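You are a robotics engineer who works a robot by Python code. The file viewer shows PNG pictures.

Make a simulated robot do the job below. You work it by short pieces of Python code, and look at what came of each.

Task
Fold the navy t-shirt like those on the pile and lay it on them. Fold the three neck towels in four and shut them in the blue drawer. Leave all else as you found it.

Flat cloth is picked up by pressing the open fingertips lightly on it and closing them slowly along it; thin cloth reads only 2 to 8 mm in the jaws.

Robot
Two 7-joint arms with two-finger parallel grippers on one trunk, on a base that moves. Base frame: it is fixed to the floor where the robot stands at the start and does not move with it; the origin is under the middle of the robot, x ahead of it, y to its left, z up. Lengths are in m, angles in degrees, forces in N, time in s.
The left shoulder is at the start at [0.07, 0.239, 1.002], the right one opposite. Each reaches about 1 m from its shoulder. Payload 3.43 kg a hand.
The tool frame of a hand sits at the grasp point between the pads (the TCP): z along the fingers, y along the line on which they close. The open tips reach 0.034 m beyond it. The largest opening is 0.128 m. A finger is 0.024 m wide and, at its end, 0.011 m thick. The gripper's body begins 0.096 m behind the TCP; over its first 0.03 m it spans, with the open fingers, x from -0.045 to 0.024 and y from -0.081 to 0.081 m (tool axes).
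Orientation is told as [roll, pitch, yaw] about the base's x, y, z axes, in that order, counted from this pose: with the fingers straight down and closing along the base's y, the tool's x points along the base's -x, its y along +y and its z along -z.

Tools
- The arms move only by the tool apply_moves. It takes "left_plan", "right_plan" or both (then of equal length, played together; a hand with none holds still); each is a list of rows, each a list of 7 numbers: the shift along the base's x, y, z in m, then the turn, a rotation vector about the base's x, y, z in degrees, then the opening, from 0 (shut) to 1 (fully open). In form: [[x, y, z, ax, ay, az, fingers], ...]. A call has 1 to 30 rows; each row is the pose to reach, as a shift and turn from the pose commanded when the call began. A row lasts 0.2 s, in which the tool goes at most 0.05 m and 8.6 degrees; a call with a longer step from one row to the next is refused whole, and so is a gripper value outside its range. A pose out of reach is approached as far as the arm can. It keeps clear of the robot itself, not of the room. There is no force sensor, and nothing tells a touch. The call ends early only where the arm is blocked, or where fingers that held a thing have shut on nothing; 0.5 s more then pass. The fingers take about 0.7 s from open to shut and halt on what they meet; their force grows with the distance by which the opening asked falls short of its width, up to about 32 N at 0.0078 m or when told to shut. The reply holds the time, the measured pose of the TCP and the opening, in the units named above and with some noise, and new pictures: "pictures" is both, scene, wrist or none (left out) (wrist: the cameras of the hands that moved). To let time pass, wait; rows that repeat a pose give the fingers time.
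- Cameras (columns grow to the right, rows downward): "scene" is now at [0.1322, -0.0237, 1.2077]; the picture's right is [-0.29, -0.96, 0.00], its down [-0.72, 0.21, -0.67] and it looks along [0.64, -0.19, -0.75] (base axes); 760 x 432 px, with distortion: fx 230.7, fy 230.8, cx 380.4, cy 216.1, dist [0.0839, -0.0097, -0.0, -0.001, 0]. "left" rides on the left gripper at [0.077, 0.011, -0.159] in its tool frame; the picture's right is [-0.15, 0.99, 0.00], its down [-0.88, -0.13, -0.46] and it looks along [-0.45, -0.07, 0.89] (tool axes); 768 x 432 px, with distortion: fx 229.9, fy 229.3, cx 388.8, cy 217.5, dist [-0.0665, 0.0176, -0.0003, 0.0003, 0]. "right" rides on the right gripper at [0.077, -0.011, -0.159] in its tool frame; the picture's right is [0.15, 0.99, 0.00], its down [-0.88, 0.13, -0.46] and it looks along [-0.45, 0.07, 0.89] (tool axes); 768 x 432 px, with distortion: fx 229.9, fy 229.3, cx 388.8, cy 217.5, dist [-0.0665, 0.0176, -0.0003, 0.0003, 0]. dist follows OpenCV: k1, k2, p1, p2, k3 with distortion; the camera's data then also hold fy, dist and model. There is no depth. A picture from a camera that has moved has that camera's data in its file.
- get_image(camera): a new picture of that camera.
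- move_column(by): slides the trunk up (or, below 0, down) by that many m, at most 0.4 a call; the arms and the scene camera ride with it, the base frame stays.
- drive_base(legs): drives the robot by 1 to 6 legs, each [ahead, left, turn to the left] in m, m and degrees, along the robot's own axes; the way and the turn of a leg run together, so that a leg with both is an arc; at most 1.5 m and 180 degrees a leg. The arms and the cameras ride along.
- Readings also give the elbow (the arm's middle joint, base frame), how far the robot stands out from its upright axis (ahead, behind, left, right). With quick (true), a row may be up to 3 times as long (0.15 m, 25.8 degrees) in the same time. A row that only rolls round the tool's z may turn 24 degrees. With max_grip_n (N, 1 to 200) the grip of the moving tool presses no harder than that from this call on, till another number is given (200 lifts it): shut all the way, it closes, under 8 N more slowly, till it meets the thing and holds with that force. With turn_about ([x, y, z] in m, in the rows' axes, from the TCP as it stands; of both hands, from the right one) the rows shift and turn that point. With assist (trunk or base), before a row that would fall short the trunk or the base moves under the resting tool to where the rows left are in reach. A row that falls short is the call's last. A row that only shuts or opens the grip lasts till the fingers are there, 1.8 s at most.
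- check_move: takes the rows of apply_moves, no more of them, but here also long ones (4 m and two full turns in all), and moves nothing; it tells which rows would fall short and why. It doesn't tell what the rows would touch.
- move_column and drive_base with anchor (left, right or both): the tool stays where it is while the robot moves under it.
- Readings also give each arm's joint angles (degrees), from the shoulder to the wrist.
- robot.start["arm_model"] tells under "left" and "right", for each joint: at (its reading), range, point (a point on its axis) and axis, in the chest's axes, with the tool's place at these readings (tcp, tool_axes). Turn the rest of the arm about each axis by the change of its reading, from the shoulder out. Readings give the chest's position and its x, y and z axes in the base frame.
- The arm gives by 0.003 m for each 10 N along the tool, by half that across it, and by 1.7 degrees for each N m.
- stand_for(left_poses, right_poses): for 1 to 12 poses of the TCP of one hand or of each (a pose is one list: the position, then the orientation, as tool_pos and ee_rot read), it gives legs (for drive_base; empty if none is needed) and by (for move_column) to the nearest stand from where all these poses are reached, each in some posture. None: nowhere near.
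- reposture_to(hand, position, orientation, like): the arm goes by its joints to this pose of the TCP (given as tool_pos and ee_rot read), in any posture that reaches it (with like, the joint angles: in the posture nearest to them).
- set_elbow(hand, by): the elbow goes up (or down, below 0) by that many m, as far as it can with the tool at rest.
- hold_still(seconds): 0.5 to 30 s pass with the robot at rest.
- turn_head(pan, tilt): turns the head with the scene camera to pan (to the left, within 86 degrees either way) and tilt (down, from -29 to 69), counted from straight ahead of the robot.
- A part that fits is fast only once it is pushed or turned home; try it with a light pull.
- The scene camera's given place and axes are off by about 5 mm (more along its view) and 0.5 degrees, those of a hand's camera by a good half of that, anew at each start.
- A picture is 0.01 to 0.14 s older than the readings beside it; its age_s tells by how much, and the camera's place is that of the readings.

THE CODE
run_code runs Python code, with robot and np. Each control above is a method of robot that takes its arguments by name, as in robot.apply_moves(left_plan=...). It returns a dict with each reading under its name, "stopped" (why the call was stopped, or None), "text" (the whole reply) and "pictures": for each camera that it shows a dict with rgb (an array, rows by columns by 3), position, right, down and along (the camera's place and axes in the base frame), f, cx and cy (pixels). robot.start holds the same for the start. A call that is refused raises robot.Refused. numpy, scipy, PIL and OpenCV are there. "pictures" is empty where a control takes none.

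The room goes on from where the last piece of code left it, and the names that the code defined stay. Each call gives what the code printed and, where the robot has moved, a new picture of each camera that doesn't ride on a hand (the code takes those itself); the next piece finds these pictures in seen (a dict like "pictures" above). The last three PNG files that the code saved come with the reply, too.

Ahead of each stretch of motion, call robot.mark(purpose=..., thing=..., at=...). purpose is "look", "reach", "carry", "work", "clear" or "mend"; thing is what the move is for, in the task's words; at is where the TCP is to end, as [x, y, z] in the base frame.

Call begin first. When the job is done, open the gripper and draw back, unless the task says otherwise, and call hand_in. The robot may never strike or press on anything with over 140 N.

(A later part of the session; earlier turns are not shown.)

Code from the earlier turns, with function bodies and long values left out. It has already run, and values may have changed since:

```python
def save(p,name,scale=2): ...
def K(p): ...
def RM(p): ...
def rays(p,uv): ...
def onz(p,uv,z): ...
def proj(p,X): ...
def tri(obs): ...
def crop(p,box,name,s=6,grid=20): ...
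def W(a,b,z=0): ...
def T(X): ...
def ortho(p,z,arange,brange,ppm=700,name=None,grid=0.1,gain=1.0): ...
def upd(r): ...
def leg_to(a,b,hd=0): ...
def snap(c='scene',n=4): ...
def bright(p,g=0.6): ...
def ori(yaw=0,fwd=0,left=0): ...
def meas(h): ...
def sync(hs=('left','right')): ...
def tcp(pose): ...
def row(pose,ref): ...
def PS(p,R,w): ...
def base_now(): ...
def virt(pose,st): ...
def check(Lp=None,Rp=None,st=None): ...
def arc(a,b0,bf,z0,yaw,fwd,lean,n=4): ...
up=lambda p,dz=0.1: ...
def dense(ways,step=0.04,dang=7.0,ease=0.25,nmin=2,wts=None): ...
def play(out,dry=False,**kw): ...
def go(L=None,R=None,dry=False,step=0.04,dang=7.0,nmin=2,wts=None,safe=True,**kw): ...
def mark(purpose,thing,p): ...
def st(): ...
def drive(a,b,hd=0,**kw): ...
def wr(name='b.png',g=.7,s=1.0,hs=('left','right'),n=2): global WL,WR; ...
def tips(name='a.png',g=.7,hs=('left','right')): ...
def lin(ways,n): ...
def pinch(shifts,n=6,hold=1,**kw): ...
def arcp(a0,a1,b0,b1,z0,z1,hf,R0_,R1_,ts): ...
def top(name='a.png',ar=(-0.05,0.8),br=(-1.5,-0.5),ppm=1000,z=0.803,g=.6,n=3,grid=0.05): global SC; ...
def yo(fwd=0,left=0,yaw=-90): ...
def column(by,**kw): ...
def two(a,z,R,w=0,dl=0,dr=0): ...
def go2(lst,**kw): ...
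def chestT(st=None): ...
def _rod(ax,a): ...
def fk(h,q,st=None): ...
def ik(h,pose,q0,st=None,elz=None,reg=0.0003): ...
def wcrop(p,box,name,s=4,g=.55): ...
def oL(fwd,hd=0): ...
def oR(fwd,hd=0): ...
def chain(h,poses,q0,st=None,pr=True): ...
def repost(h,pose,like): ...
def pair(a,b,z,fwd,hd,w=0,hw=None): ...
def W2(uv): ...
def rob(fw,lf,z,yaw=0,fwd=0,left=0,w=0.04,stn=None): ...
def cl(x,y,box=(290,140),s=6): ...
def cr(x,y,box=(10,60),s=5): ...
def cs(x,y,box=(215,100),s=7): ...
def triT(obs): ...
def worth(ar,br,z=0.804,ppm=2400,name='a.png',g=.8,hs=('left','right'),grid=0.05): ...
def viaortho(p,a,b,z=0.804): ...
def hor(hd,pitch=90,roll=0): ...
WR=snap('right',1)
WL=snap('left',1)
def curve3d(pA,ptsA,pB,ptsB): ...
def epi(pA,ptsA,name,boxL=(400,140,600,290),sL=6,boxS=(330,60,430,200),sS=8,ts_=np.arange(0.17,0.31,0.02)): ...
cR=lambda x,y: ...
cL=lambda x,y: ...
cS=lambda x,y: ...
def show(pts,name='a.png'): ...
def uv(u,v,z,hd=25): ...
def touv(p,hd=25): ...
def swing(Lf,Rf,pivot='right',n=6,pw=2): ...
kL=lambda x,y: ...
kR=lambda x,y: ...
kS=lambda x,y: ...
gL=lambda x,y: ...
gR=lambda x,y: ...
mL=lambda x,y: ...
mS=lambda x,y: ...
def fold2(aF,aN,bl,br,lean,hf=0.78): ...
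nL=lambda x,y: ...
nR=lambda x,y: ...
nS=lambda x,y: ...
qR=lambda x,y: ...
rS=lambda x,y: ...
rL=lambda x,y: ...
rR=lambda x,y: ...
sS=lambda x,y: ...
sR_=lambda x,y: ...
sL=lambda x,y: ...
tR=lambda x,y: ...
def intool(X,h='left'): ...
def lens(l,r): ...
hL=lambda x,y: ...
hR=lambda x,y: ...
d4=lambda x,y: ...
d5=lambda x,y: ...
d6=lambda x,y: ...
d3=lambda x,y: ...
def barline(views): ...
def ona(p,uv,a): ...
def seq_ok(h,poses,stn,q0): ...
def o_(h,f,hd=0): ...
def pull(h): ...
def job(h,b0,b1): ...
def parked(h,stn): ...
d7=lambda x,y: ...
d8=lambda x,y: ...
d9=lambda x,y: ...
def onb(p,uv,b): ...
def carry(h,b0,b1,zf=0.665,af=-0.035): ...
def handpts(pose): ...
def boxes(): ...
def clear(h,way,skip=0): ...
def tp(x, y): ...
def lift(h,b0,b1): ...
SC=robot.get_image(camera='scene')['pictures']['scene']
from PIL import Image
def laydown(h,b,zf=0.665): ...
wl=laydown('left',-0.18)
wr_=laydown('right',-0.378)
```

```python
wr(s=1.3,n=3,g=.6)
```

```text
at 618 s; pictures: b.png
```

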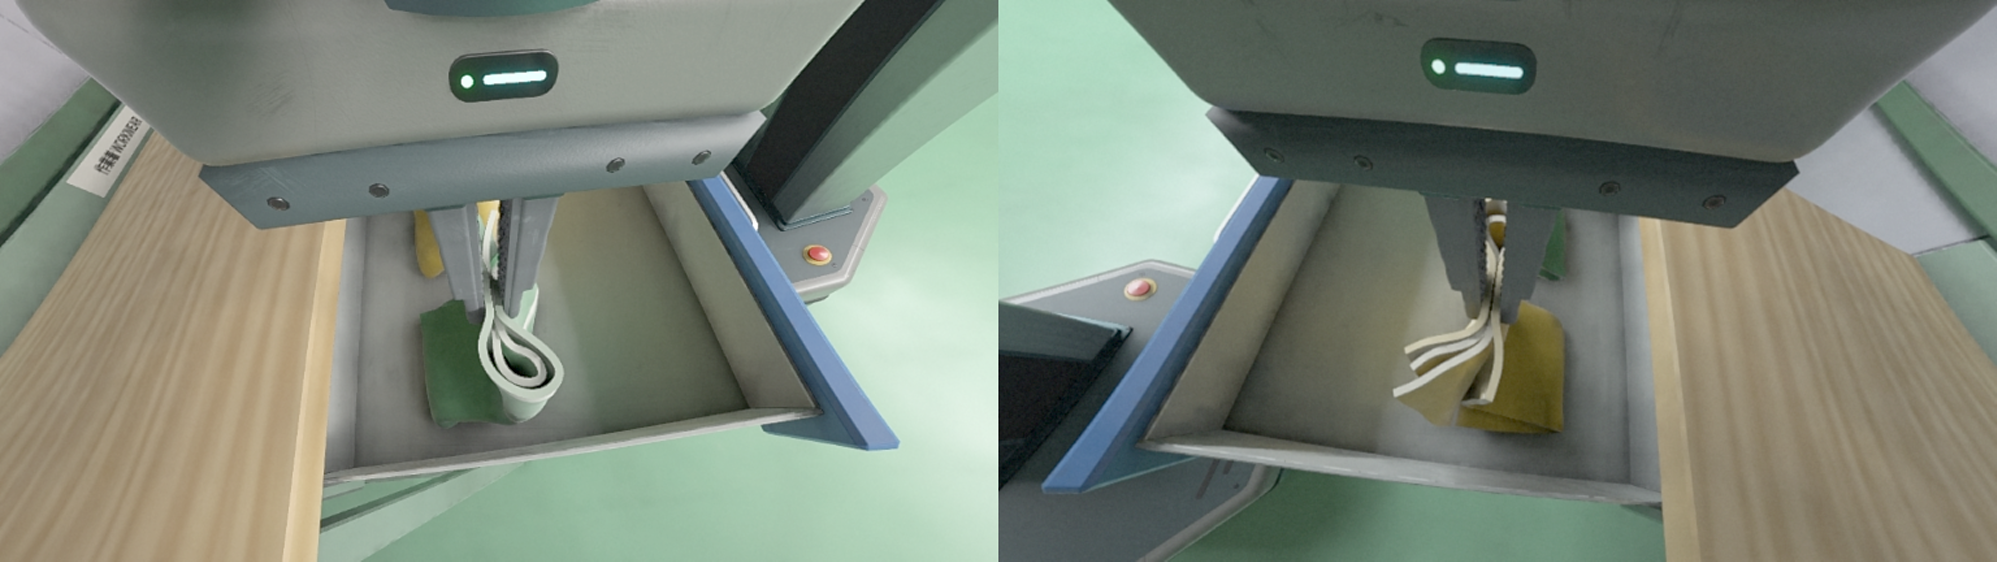

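```python
def dl(x,y,s=1.3): return W2((x/s,y/s))
def dr(x,y,s=1.3): return W2(((x-998.4)/s,y/s))
print('L front floor edge', ona(WL,dl(748,406),-0.362), onb(WL,dl(748,406),-0.082), ona(WL,dl(645,187),-0.362))
print('R front floor edge', ona(WR,dr(1223,428),-0.362), onb(WR,dr(1223,428),-0.488), ona(WR,dr(1338,186),-0.362))
print('top corner L',T(onz(WL,dl(815,412),0.755)[0]),'R',T(onz(WR,dr(1145,442),0.755)[0]))
for z in(0.655,0.665,0.675):
    print(z,'back edge',T(onz(WL,dl(357,400),z)[0]).round(3),T(onz(WR,dr(1628,400),z)[0]).round(3),'front',T(onz(WL,dl(748,406),z)[0]).round(3),T(onz(WR,dr(1223,428),z)[0]).round(3))
z=0.68
print('green',[T(onz(WL,dl(*q),z)[0]).round(3) for q in((420,315),(426,380),(436,425),(500,420))])
print('yellow',[T(onz(WR,dr(*q),z)[0]).round(3) for q in((1558,318),(1564,380),(1563,432),(1480,430))])
# the yellow far-left corner and green far-right corner in both cameras
print(triT([(WL,dl(424,272)),(WR,dr(1558,318))]))
print(triT([(WL,dl(420,315)),(WR,dr(1562,280))]))
```

```text
L front floor edge [-0.362 -0.081  0.657] [-0.354 -0.082  0.681] [-0.362 -0.337  0.668]
R front floor edge [-0.362 -0.494  0.655] [-0.342 -0.488  0.711] [-0.362 -0.215  0.663]
top corner L [-0.3602 -0.0771  0.755 ] R [-0.3608 -0.4955  0.755 ]
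0.655 back edge [ 0.073 -0.161  0.655] [ 0.078 -0.395  0.655] front [-0.363 -0.08   0.655] [-0.362 -0.494  0.655]
0.665 back edge [ 0.064 -0.159  0.665] [ 0.069 -0.397  0.665] front [-0.359 -0.081  0.665] [-0.359 -0.493  0.665]
0.675 back edge [ 0.055 -0.157  0.675] [ 0.06  -0.399  0.675] front [-0.356 -0.082  0.675] [-0.355 -0.492  0.675]
green [array([-0.047, -0.247,  0.68 ]), array([-0.051, -0.163,  0.68 ]), array([-0.06 , -0.113,  0.68 ]), array([-0.134, -0.107,  0.68 ])]
yellow [array([-0.052, -0.316,  0.68 ]), array([-0.04 , -0.391,  0.68 ]), array([-0.038, -0.448,  0.68 ]), array([-0.134, -0.459,  0.68 ])]
(array([-0.0503, -0.3131,  0.6733]), [0.9, -0.1, 0.9, 0.1])
(array([-0.041 , -0.2519,  0.6684]), [-0.6, 0.0, -0.6, -0.0])
at 618 s; pictures: none, as the robot has not moved
```

```python
def fin(h,b): return [PS([-0.25,b,0.745],o_(h,20),0),PS([-0.290,b,0.697],o_(h,18),0)]
wl=fin('left',-0.18); wr_=fin('right',-0.378)
print(clear('left',wl)); print(clear('right',wr_))
mark('carry','green and yellow neck towels into the blue drawer',wl[-1])
go(L=wl,R=wr_,step=0.025)
st(); wr(s=1.3,g=.6)
```

```text
{'panel': (0.019, 7, 8), 'wallL': (0.082, 7, 8), 'wallR': (0.266, 7, 8), 'floor': (0.029, 7, 8), 'table': (0.184, 0, 8), 'handle': (0.075, 7, 8)}
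{'panel': (0.019, 7, 8), 'wallL': (0.254, 7, 8), 'wallR': (0.092, 7, 8), 'floor': (0.029, 7, 8), 'table': (0.184, 0, 8), 'handle': (0.071, 7, 8)}
left tip [-0.2893 -0.18    0.6969] cmd-meas mm [-0.7  0.   0.1] dir [ 0.31 -0.   -0.95] w 0.0104 j [32.4, 64.5, -89.5, 123.2, 17.0, -59.9, -8.8]
right tip [-0.2895 -0.379   0.6973] cmd-meas mm [-0.5  1.  -0.3] dir [ 0.31  0.   -0.95] w 0.0097 j [61.2, -9.6, -122.1, 95.9, 40.6, -79.0, 34.0]
base [-0.671 -0.52  -0.3    1.305] t 620.1 stopped None
at 622 s; pictures: scene, b.png
```

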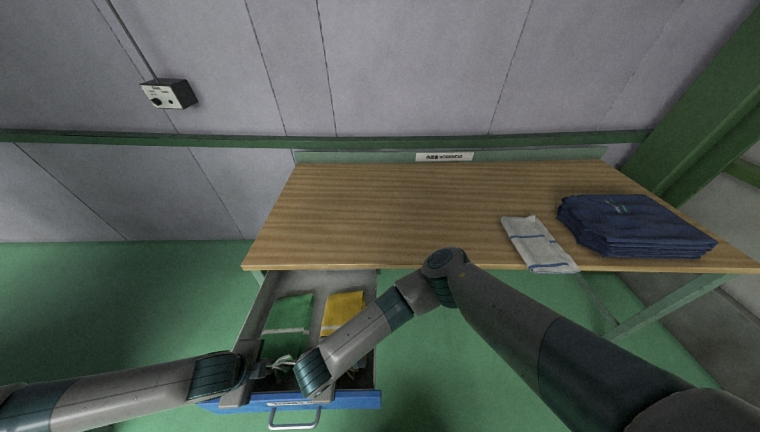

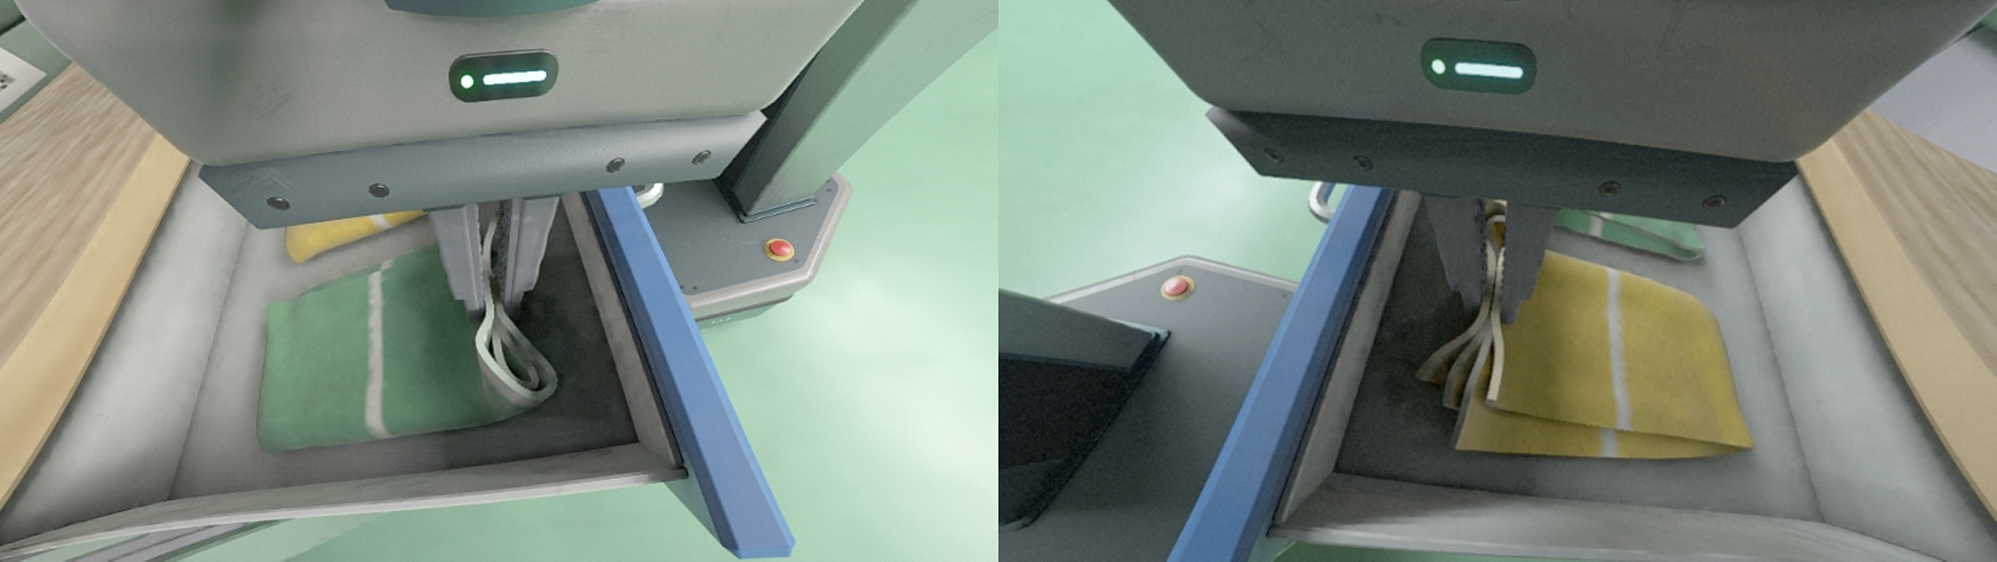

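```python
wr(n=5,g=.45)
a=wcrop(WL,(320,150,470,340),None,5,.45); b=wcrop(WR,(290,150,440,360),None,5,.45)
H=max(a.shape[0],b.shape[0])
Image.fromarray(np.hstack([np.pad(i,((0,H-i.shape[0]),(0,4),(0,0))) for i in(a,b)])).save('a.png')
SC=snap('scene',4); crop(bright(SC,.5),(220,270,400,410),'b.png',7,0)
z=0.675
print('green',[T(onz(WL,dl(*q),z)[0]).round(3) for q in((268,305),(262,400),(266,450),(500,420))])
print('yellow',[T(onz(WR,dr(*q),z)[0]).round(3) for q in((1700,298),(1735,380),(1752,447),(1457,448),(1420,378))])
```

```text
green [array([-0.035, -0.253,  0.675]), array([-0.052, -0.153,  0.675]), array([-0.067, -0.11 ,  0.675]), array([-0.277, -0.106,  0.675])]
yellow [array([-0.055, -0.302,  0.675]), array([-0.027, -0.383,  0.675]), array([-0.022, -0.441,  0.675]), array([-0.29 , -0.471,  0.675]), array([-0.323, -0.433,  0.675])]
at 625 s; pictures: a.png, b.png
```

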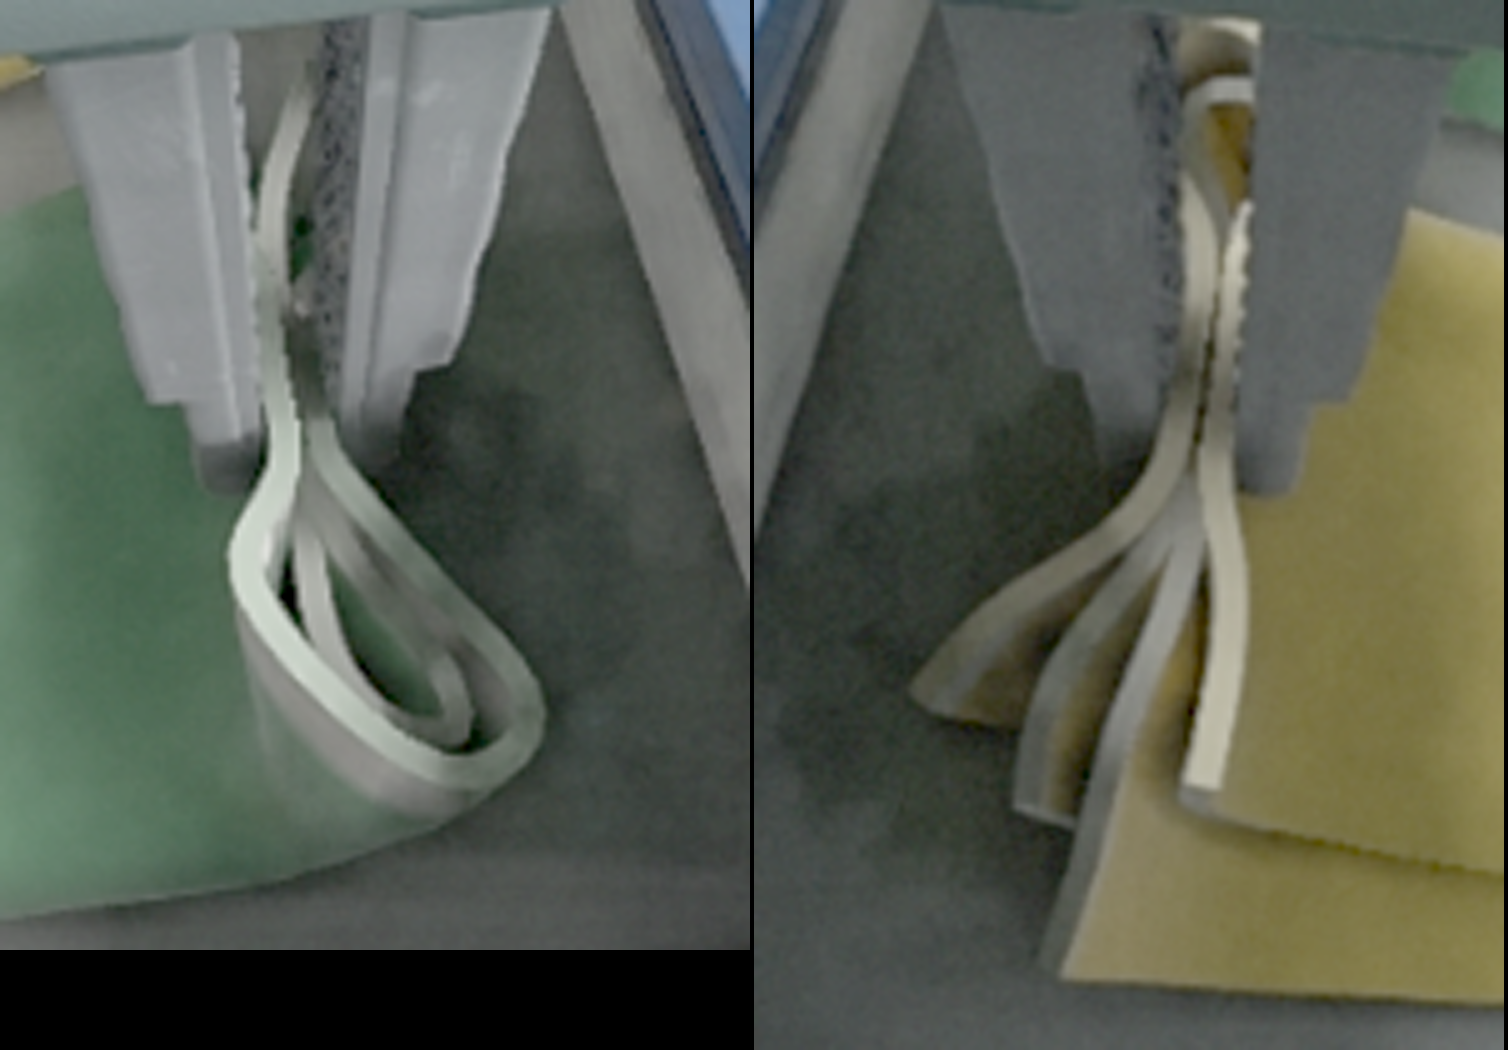

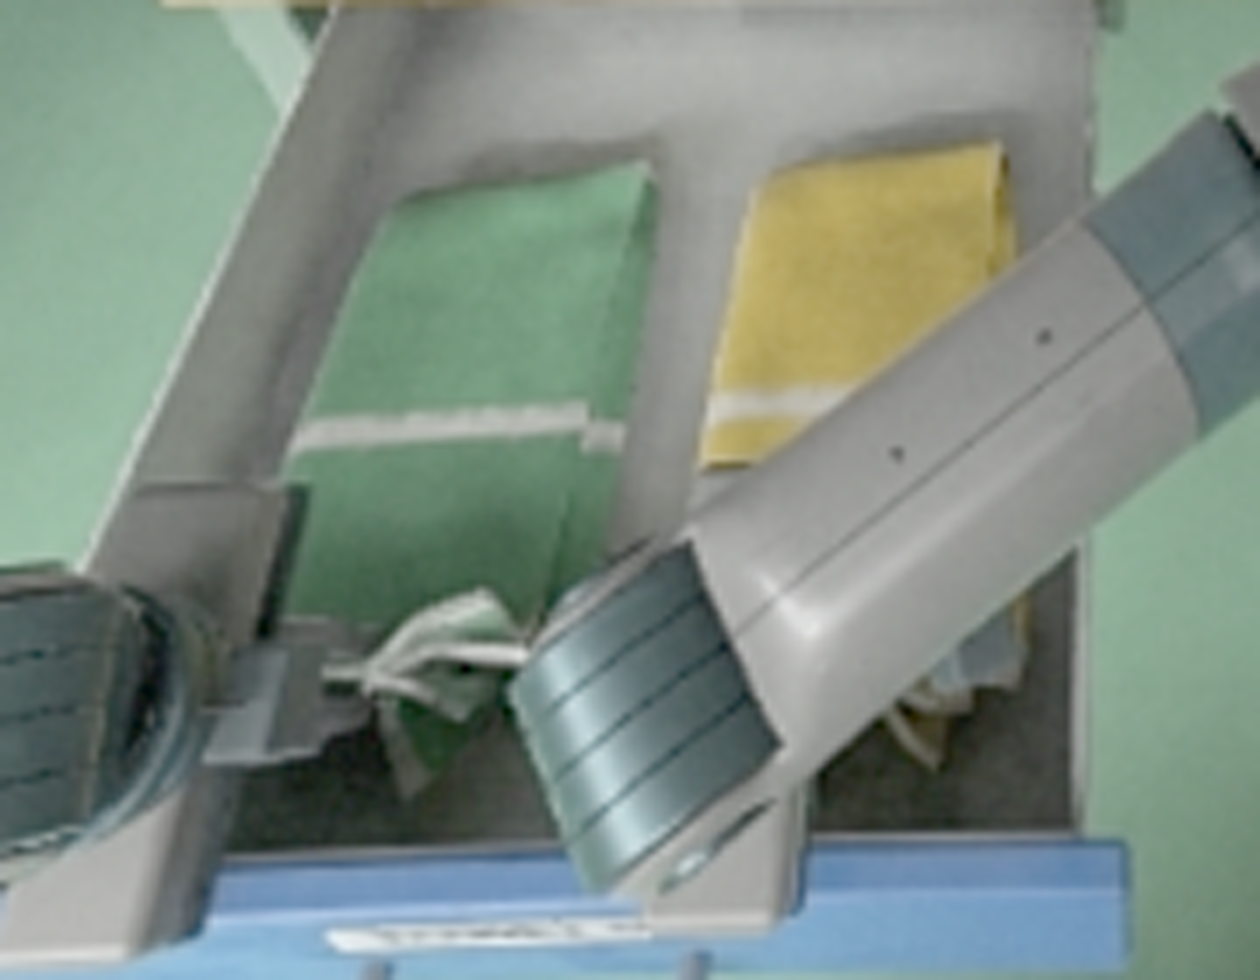

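```python
def rel(h,b,z0=0.697,a0=-0.290): return [PS([a0-0.006,b,z0+0.002],o_(h,14),0.022),PS([a0-0.018,b,z0+0.012],o_(h,7),0.024),PS([a0-0.024,b,z0+0.035],o_(h,5),0.024),PS([a0-0.015,b,z0+0.09],o_(h,10),0.028),PS([a0,b,z0+0.16],o_(h,18),0.03)]
wl=rel('left',-0.18); wr_=rel('right',-0.378)
print(clear('left',wl)); print(clear('right',wr_))
print(go(L=wl,R=wr_,dry=True)); print(check(wl,wr_)['text'])
```

```text
{'panel': (0.012, 2, 11), 'wallL': (0.084, 0, 11), 'wallR': (0.267, 0, 11), 'floor': (0.028, 0, 11), 'table': (0.244, 2, 11), 'handle': (0.06, 3, 11)}
{'panel': (0.012, 2, 11), 'wallL': (0.255, 0, 11), 'wallR': (0.094, 0, 11), 'floor': (0.028, 0, 11), 'table': (0.244, 2, 11), 'handle': (0.055, 3, 11)}
6 rows: every row is in reach
{'stopped': None, 'text': 'every row is in reach', 'every row is in reach': '', 'pictures': {}}
every row is in reach
at 625 s; pictures: scene
```

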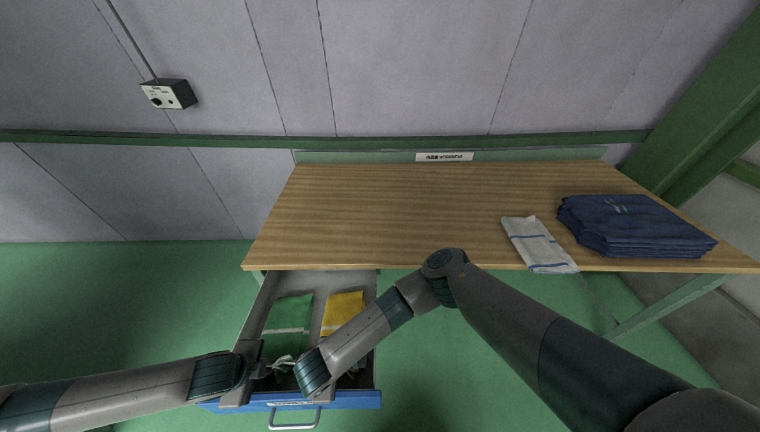

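```python
mark('clear','green and yellow neck towels in the blue drawer',wl[-1])
go(L=wl[:1],R=wr_[:1],nmin=3)
go(L=wl[1:],R=wr_[1:],step=0.022)
st(); wr(s=1.3,g=.55,n=3)
```

```text
left tip [-0.2896 -0.18    0.8573] cmd-meas mm [-0.4  0.  -0.3] dir [ 0.31 -0.01 -0.95] w 0.0282 j [44.4, 74.8, -83.5, 143.9, 34.2, -73.2, -12.8]
right tip [-0.2901 -0.379   0.8571] cmd-meas mm [ 0.1  1.  -0.1] dir [ 0.3   0.   -0.95] w 0.0304 j [75.3, -9.3, -110.7, 113.2, 54.7, -90.3, 38.1]
base [-0.671 -0.52  -0.3    1.305] t 628.6 stopped None
at 629 s; pictures: scene, b.png
```

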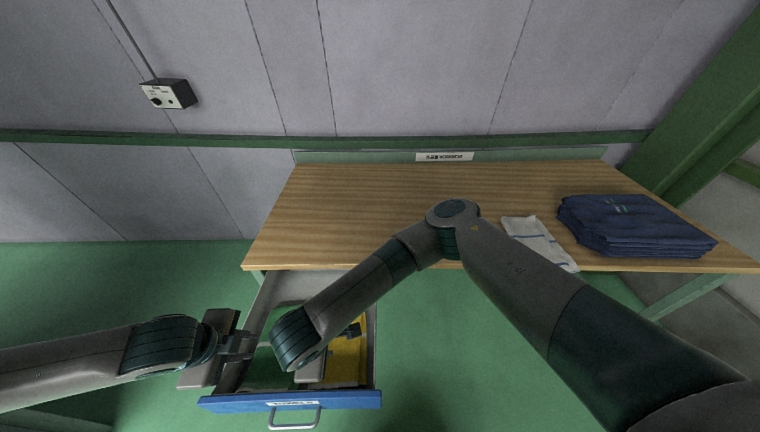

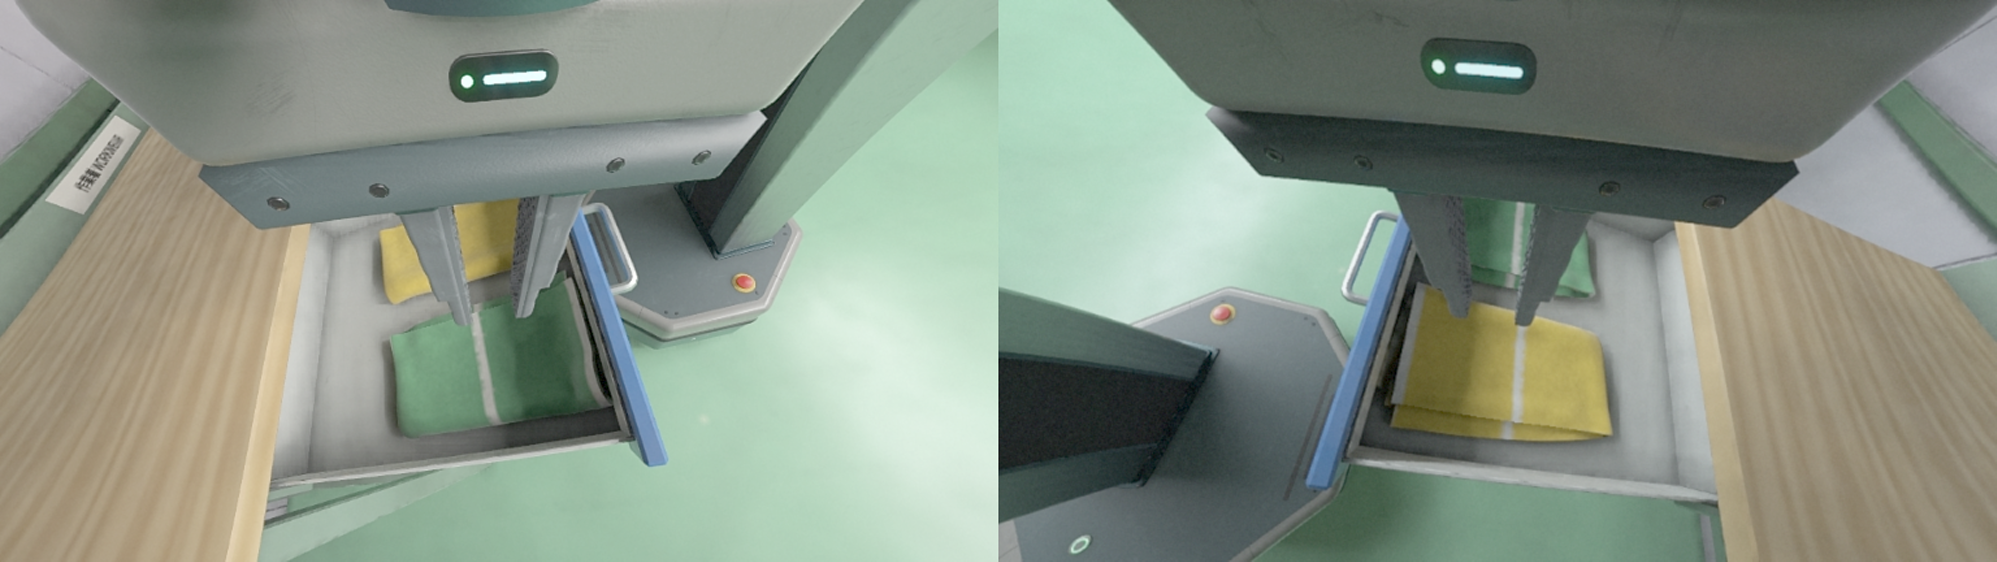

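```python
worth((-0.38,0.08),(-0.52,-0.05),z=0.672,ppm=1500,name='b.png',g=.6)
top('a.png',(-0.1,0.3),(-1.35,-0.95),2200,0.806)
def appr(b): return [PS([-0.25,-0.52,0.88],oR(28),0.04),PS([-0.17,-0.80,0.86],oR(55),0.065),PS([-0.12,b+0.07,0.82],oR(80),0.085),PS([-0.085,b,0.808],oR(86),0.085)]
w=appr(-1.105)
print(clear('right',w)); print(go(R=w,dry=True)); print(check(None,w+[PS([-0.007,-1.105,0.807],oR(86),0.085)]+lift('right',-1.105,-0.378))['text'])
```

```text
{'panel': (0.094, 0, 39), 'wallL': (0.307, 0, 39), 'wallR': (0.104, 4, 39), 'floor': (0.186, 0, 39), 'table': (0.088, 38, 39), 'handle': (0.165, 0, 39)}
20 rows: every row is in reach
{'stopped': None, 'text': 'every row is in reach', 'every row is in reach': '', 'pictures': {}}
every row is in reach
at 629 s; pictures: scene, b.png, a.png
```

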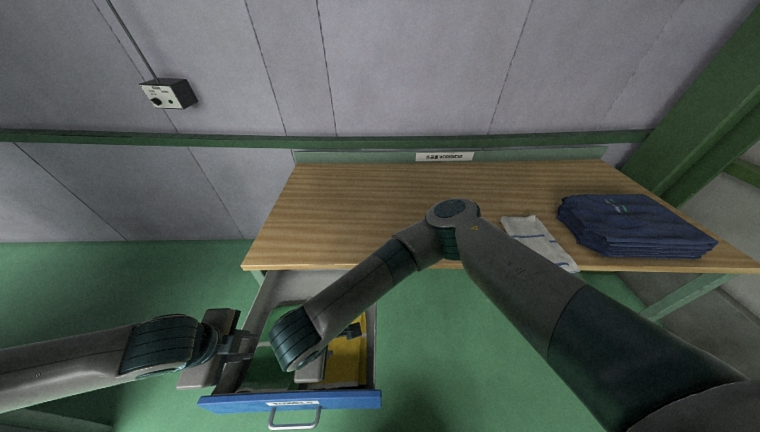

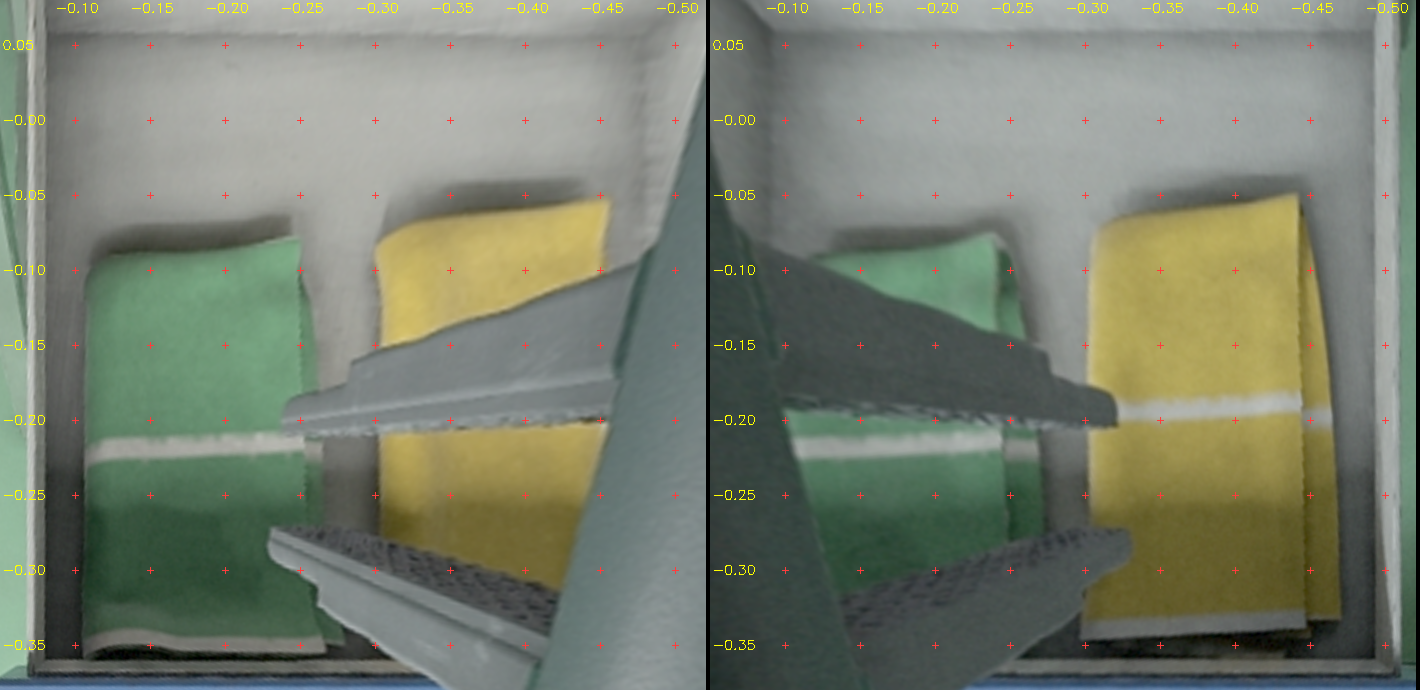

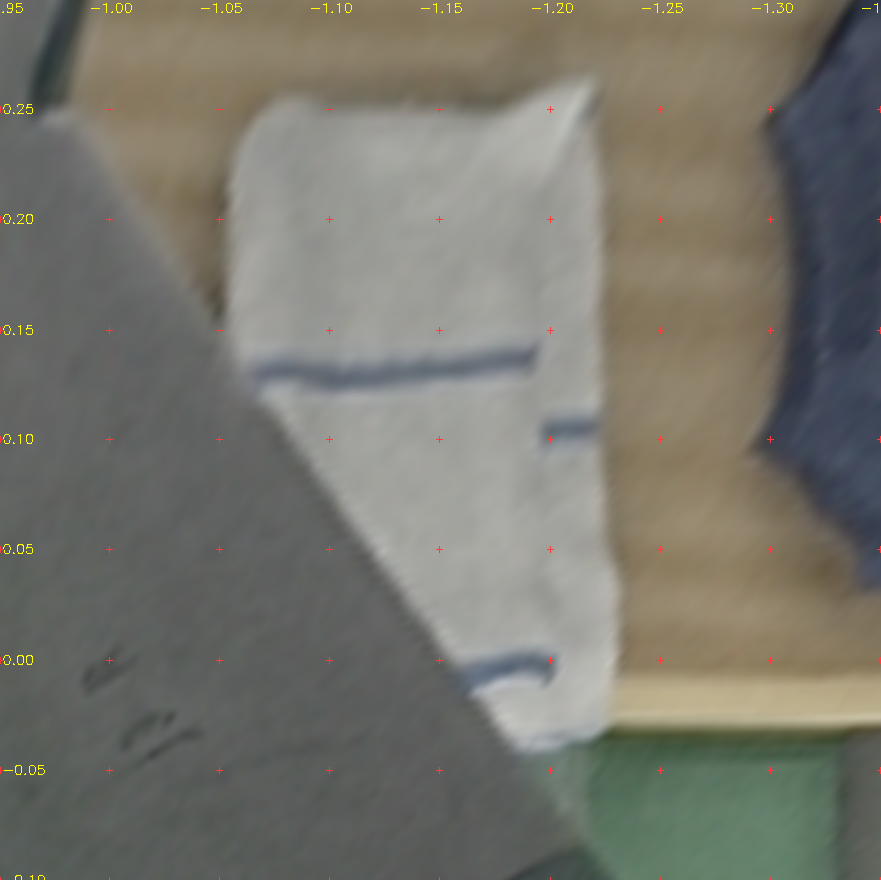

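```python
mark('reach','white neck towel',w[-1])
go(R=w)
st(); wr(hs=('right',),s=2,n=3)
top('a.png',(-0.1,0.3),(-1.35,-0.95),2200,0.806)
```

```text
left tip [-0.2897 -0.1809  0.8575] cmd-meas mm [-0.3  0.9 -0.5] dir [ 0.31 -0.   -0.95] w 0.0282 j [46.5, 75.1, -85.9, 143.6, 34.1, -72.4, -12.4]
right tip [-0.0845 -1.1066  0.8077] cmd-meas mm [-0.5  1.6  0.3] dir [ 1.    0.   -0.07] w 0.0838 j [48.4, 63.8, -122.2, 78.0, -72.7, -69.7, 79.4]
base [-0.671 -0.52  -0.3    1.304] t 633.5 stopped None
at 634 s; pictures: scene, b.png, a.png
```

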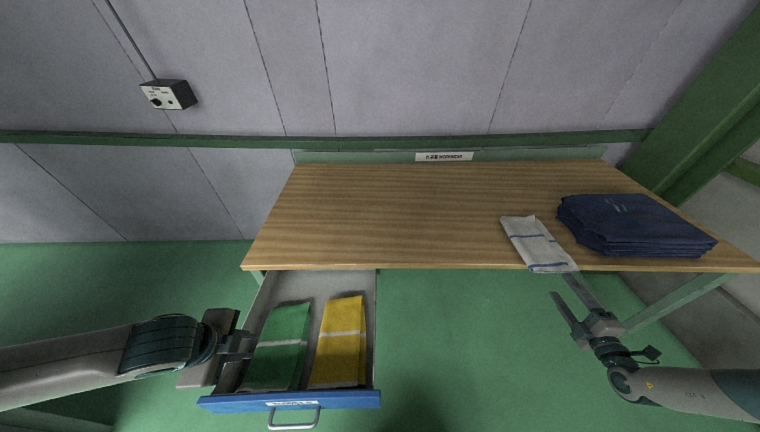

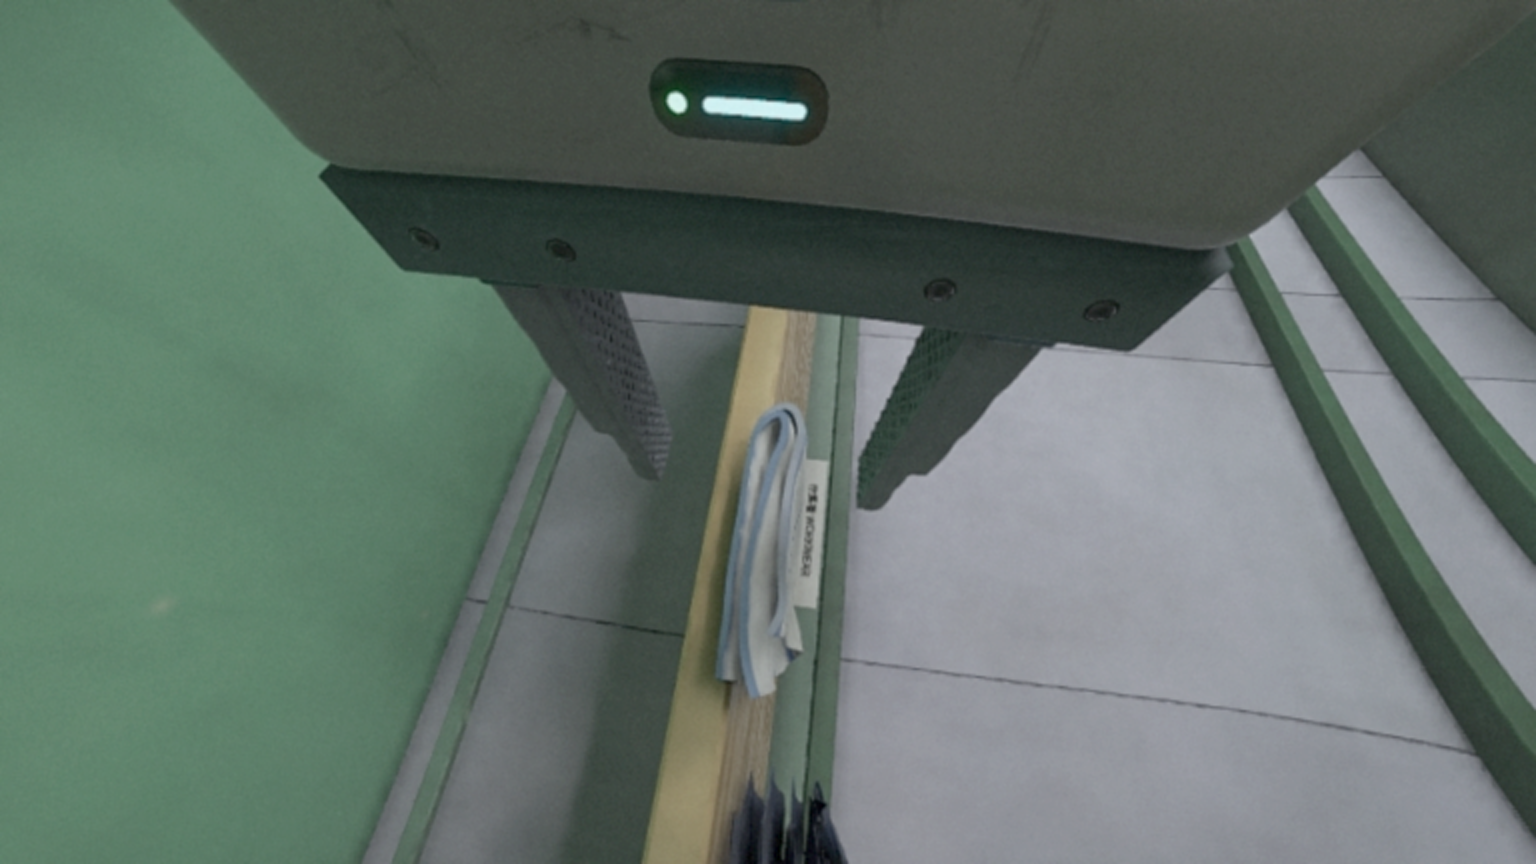

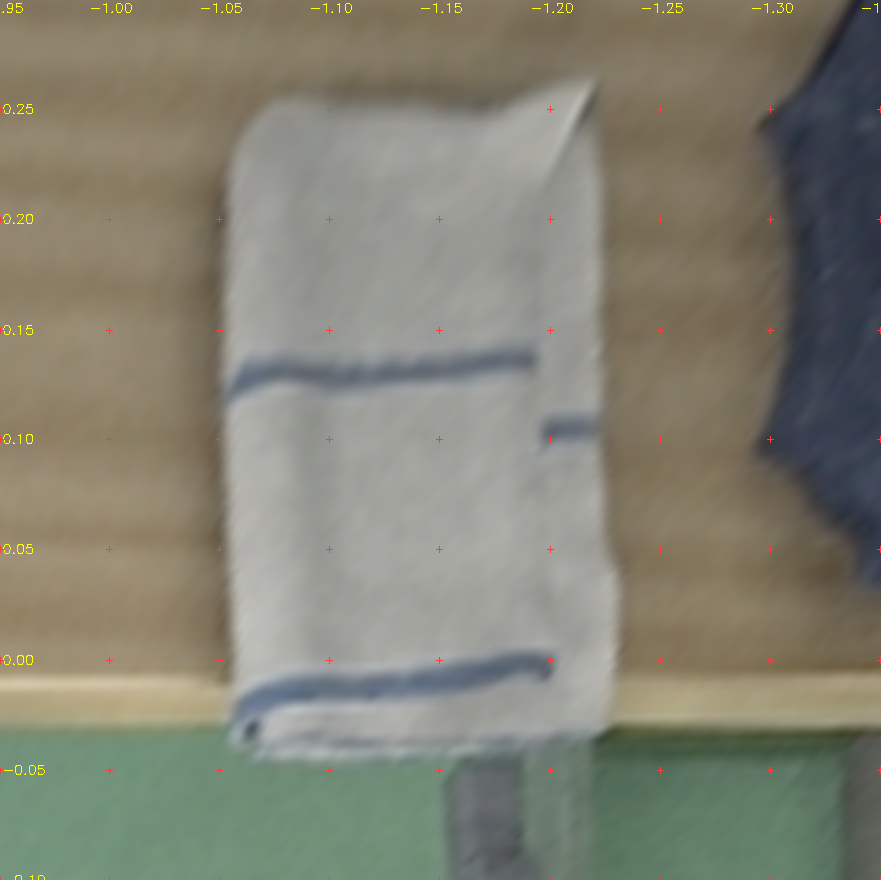

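```python
def sp(a,b,z=0.806): return tuple(proj(SC,W(a,b,z))[0])
print('top right corner',triT([(SC,sp(-0.008,-1.2)),(WR,W2((776/2,634/2)))]))
print('2nd layer corner',triT([(SC,sp(-0.034,-1.226)),(WR,W2((754/2,695/2)))]))
print('left fold',triT([(SC,sp(-0.034,-1.056)),(WR,W2((786/2,405/2)))]))
for q in((803,440),(790,500),(786,560),(783,600)):
    print(q,[ona(WR,W2((q[0]/2,q[1]/2)),a) for a in(-0.02,-0.03)])
for z in (0.815,0.82,0.825): print(z,T(onz(SC,sp(-0.017,-1.115),z)[0]).round(3))
```

```text
top right corner (array([-0.0254, -1.1746,  0.8256]), [-1.5, 0.7, -3.0, -4.2])
2nd layer corner (array([-0.0476, -1.2027,  0.821 ]), [-2.1, 0.7, -4.1, -6.3])
left fold (array([-0.041 , -1.0484,  0.8141]), [-0.3, 0.3, -0.8, -0.9])
(803, 440) [array([-0.02 , -1.059,  0.825]), array([-0.03 , -1.064,  0.825])]
(790, 500) [array([-0.02 , -1.098,  0.821]), array([-0.03 , -1.102,  0.821])]
(786, 560) [array([-0.02 , -1.133,  0.823]), array([-0.03 , -1.135,  0.823])]
(783, 600) [array([-0.02 , -1.154,  0.823]), array([-0.03 , -1.155,  0.824])]
0.815 [-0.024 -1.107  0.815]
0.82 [-0.027 -1.103  0.82 ]
0.825 [-0.031 -1.099  0.825]
at 634 s; pictures: none, as the robot has not moved
```

```python
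g_=PS([-0.007,-1.112,0.807],oR(86),0.075)
mark('reach','white neck towel',g_)
go(R=[g_],step=0.03)
pinch({'right':(0,0,0)},6,1)
st(); wr(hs=('right',),s=2,n=3)
```

```text
left tip [-0.2896 -0.1809  0.8576] cmd-meas mm [-0.4  0.9 -0.6] dir [ 0.31 -0.   -0.95] w 0.0282 j [46.4, 75.0, -86.0, 143.6, 34.0, -72.4, -12.4]
right tip [-0.0057 -1.1126  0.8064] cmd-meas mm [-1.3  0.6  0.6] dir [ 1.    0.   -0.07] w 0.0097 j [51.5, 57.6, -121.0, 66.4, -72.0, -62.7, 85.2]
base [-0.671 -0.52  -0.3    1.305] t 637.9 stopped None
at 638 s; pictures: scene, b.png
```

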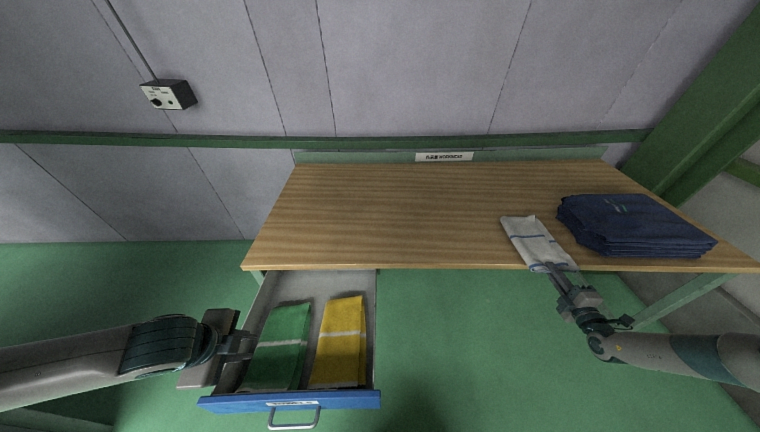

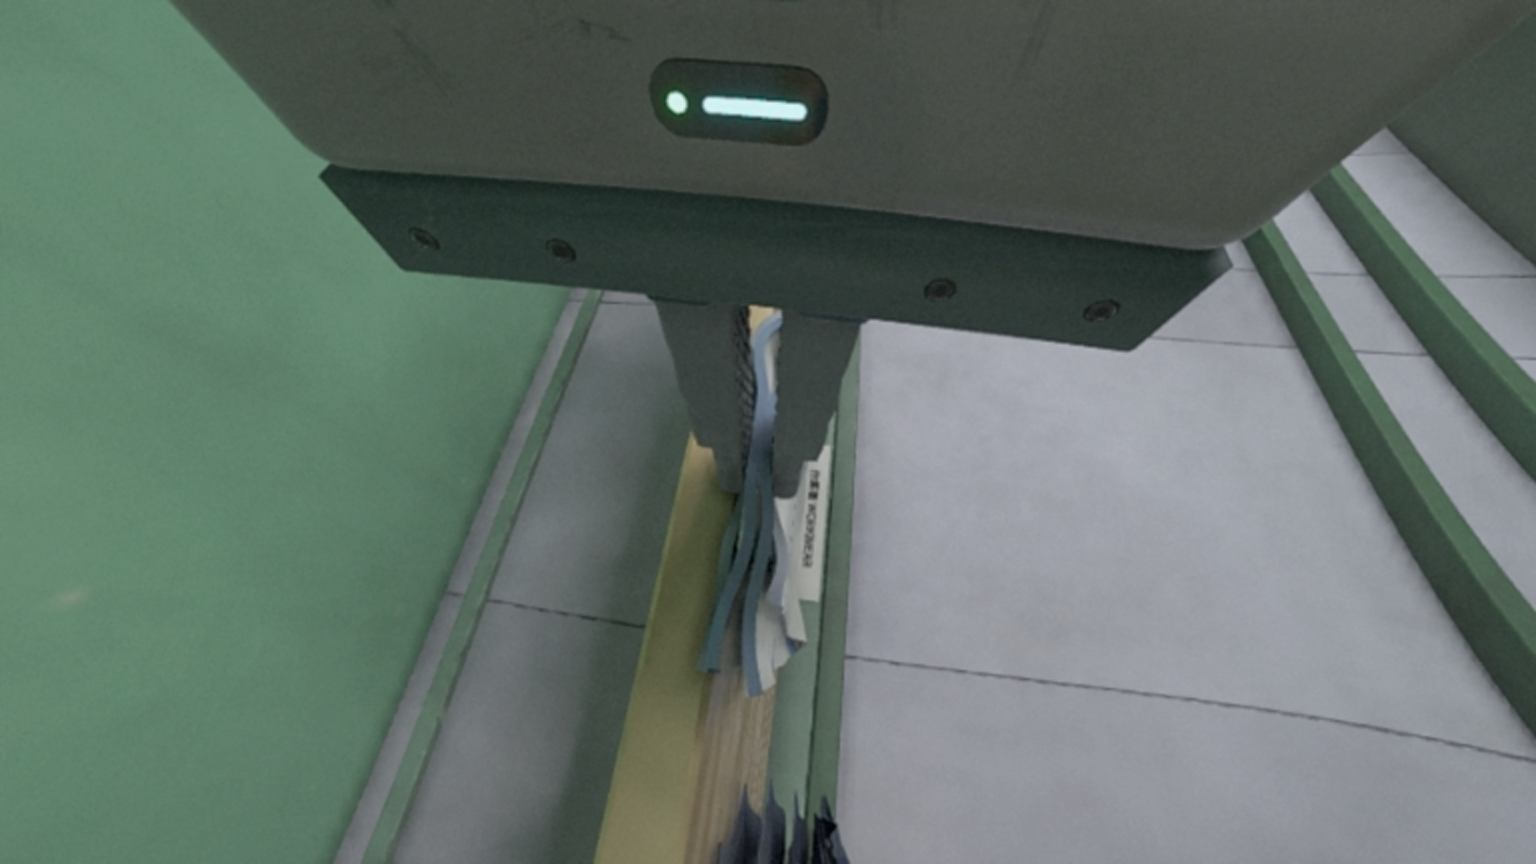

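```python
WR=snap('right',6); wcrop(WR,(320,145,440,360),'b.png',5,.5)
SC=snap('scene',4); crop(bright(SC,.6),(490,205,610,305),'a.png',9,0)
```

```text
at 638 s; pictures: b.png, a.png
```

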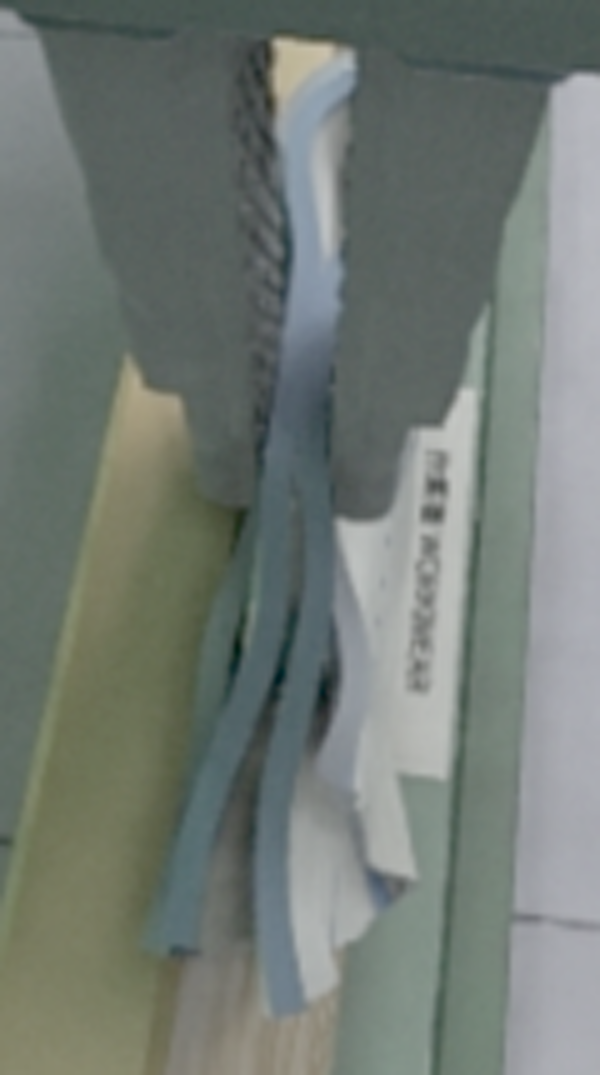

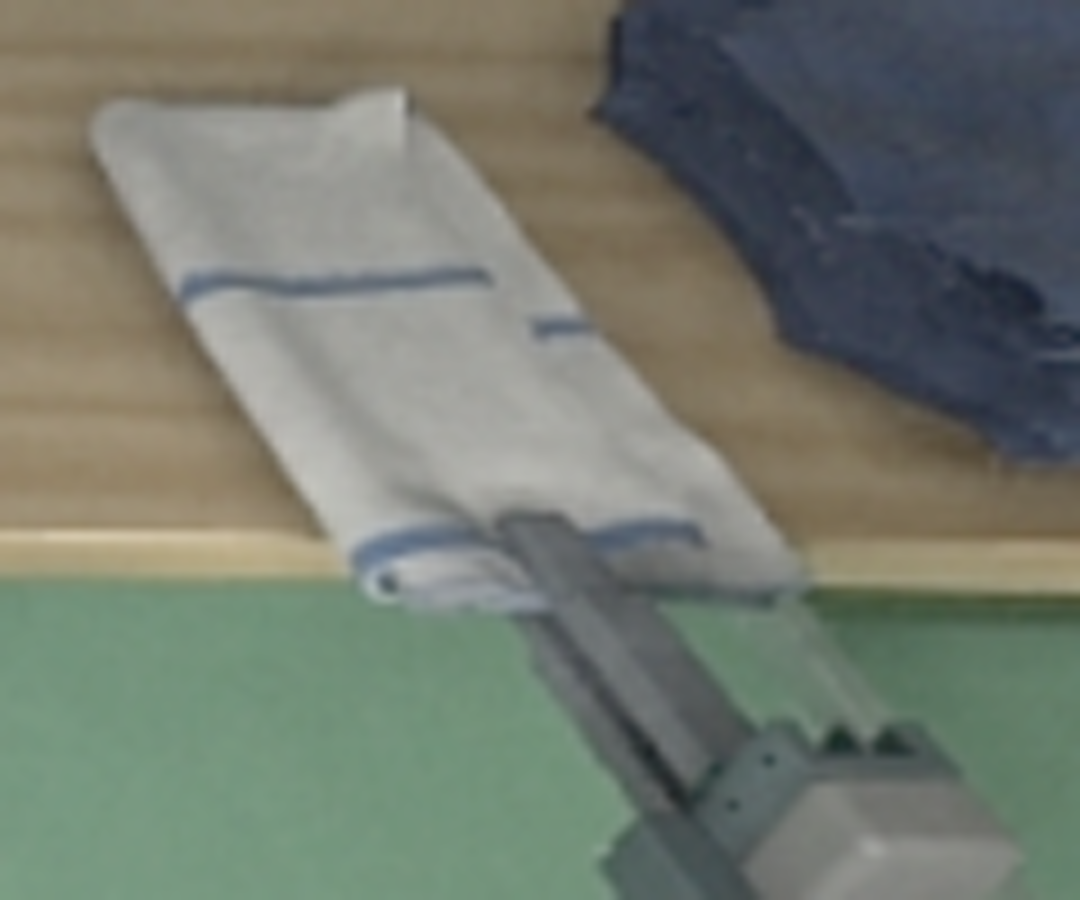

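```python
w=lift('right',-1.112,-0.372)
w[-1]=PS([-0.075,-0.372,1.07],oR(12),0)
mark('carry','white neck towel into the blue drawer',w[-1])
go(R=w[:3],step=0.035)
st(); wr(hs=('right',),s=1.5,n=3)
SC=snap('scene',3); crop(bright(SC,.6),(440,120,640,300),'a.png',5,0)
```

```text
left tip [-0.2897 -0.1812  0.8577] cmd-meas mm [-0.3  1.2 -0.7] dir [ 0.31 -0.   -0.95] w 0.0282 j [46.7, 75.1, -86.4, 143.7, 33.9, -72.3, -12.2]
right tip [ 0.0815 -1.1129  1.0706] cmd-meas mm [-1.5  0.9 -0.6] dir [ 0.44  0.   -0.9 ] w 0.0095 j [110.0, 59.5, -122.9, 70.5, 101.5, -53.1, -82.4]
base [-0.671 -0.52  -0.3    1.305] t 641.5 stopped None
at 645 s; pictures: scene, b.png, a.png
```

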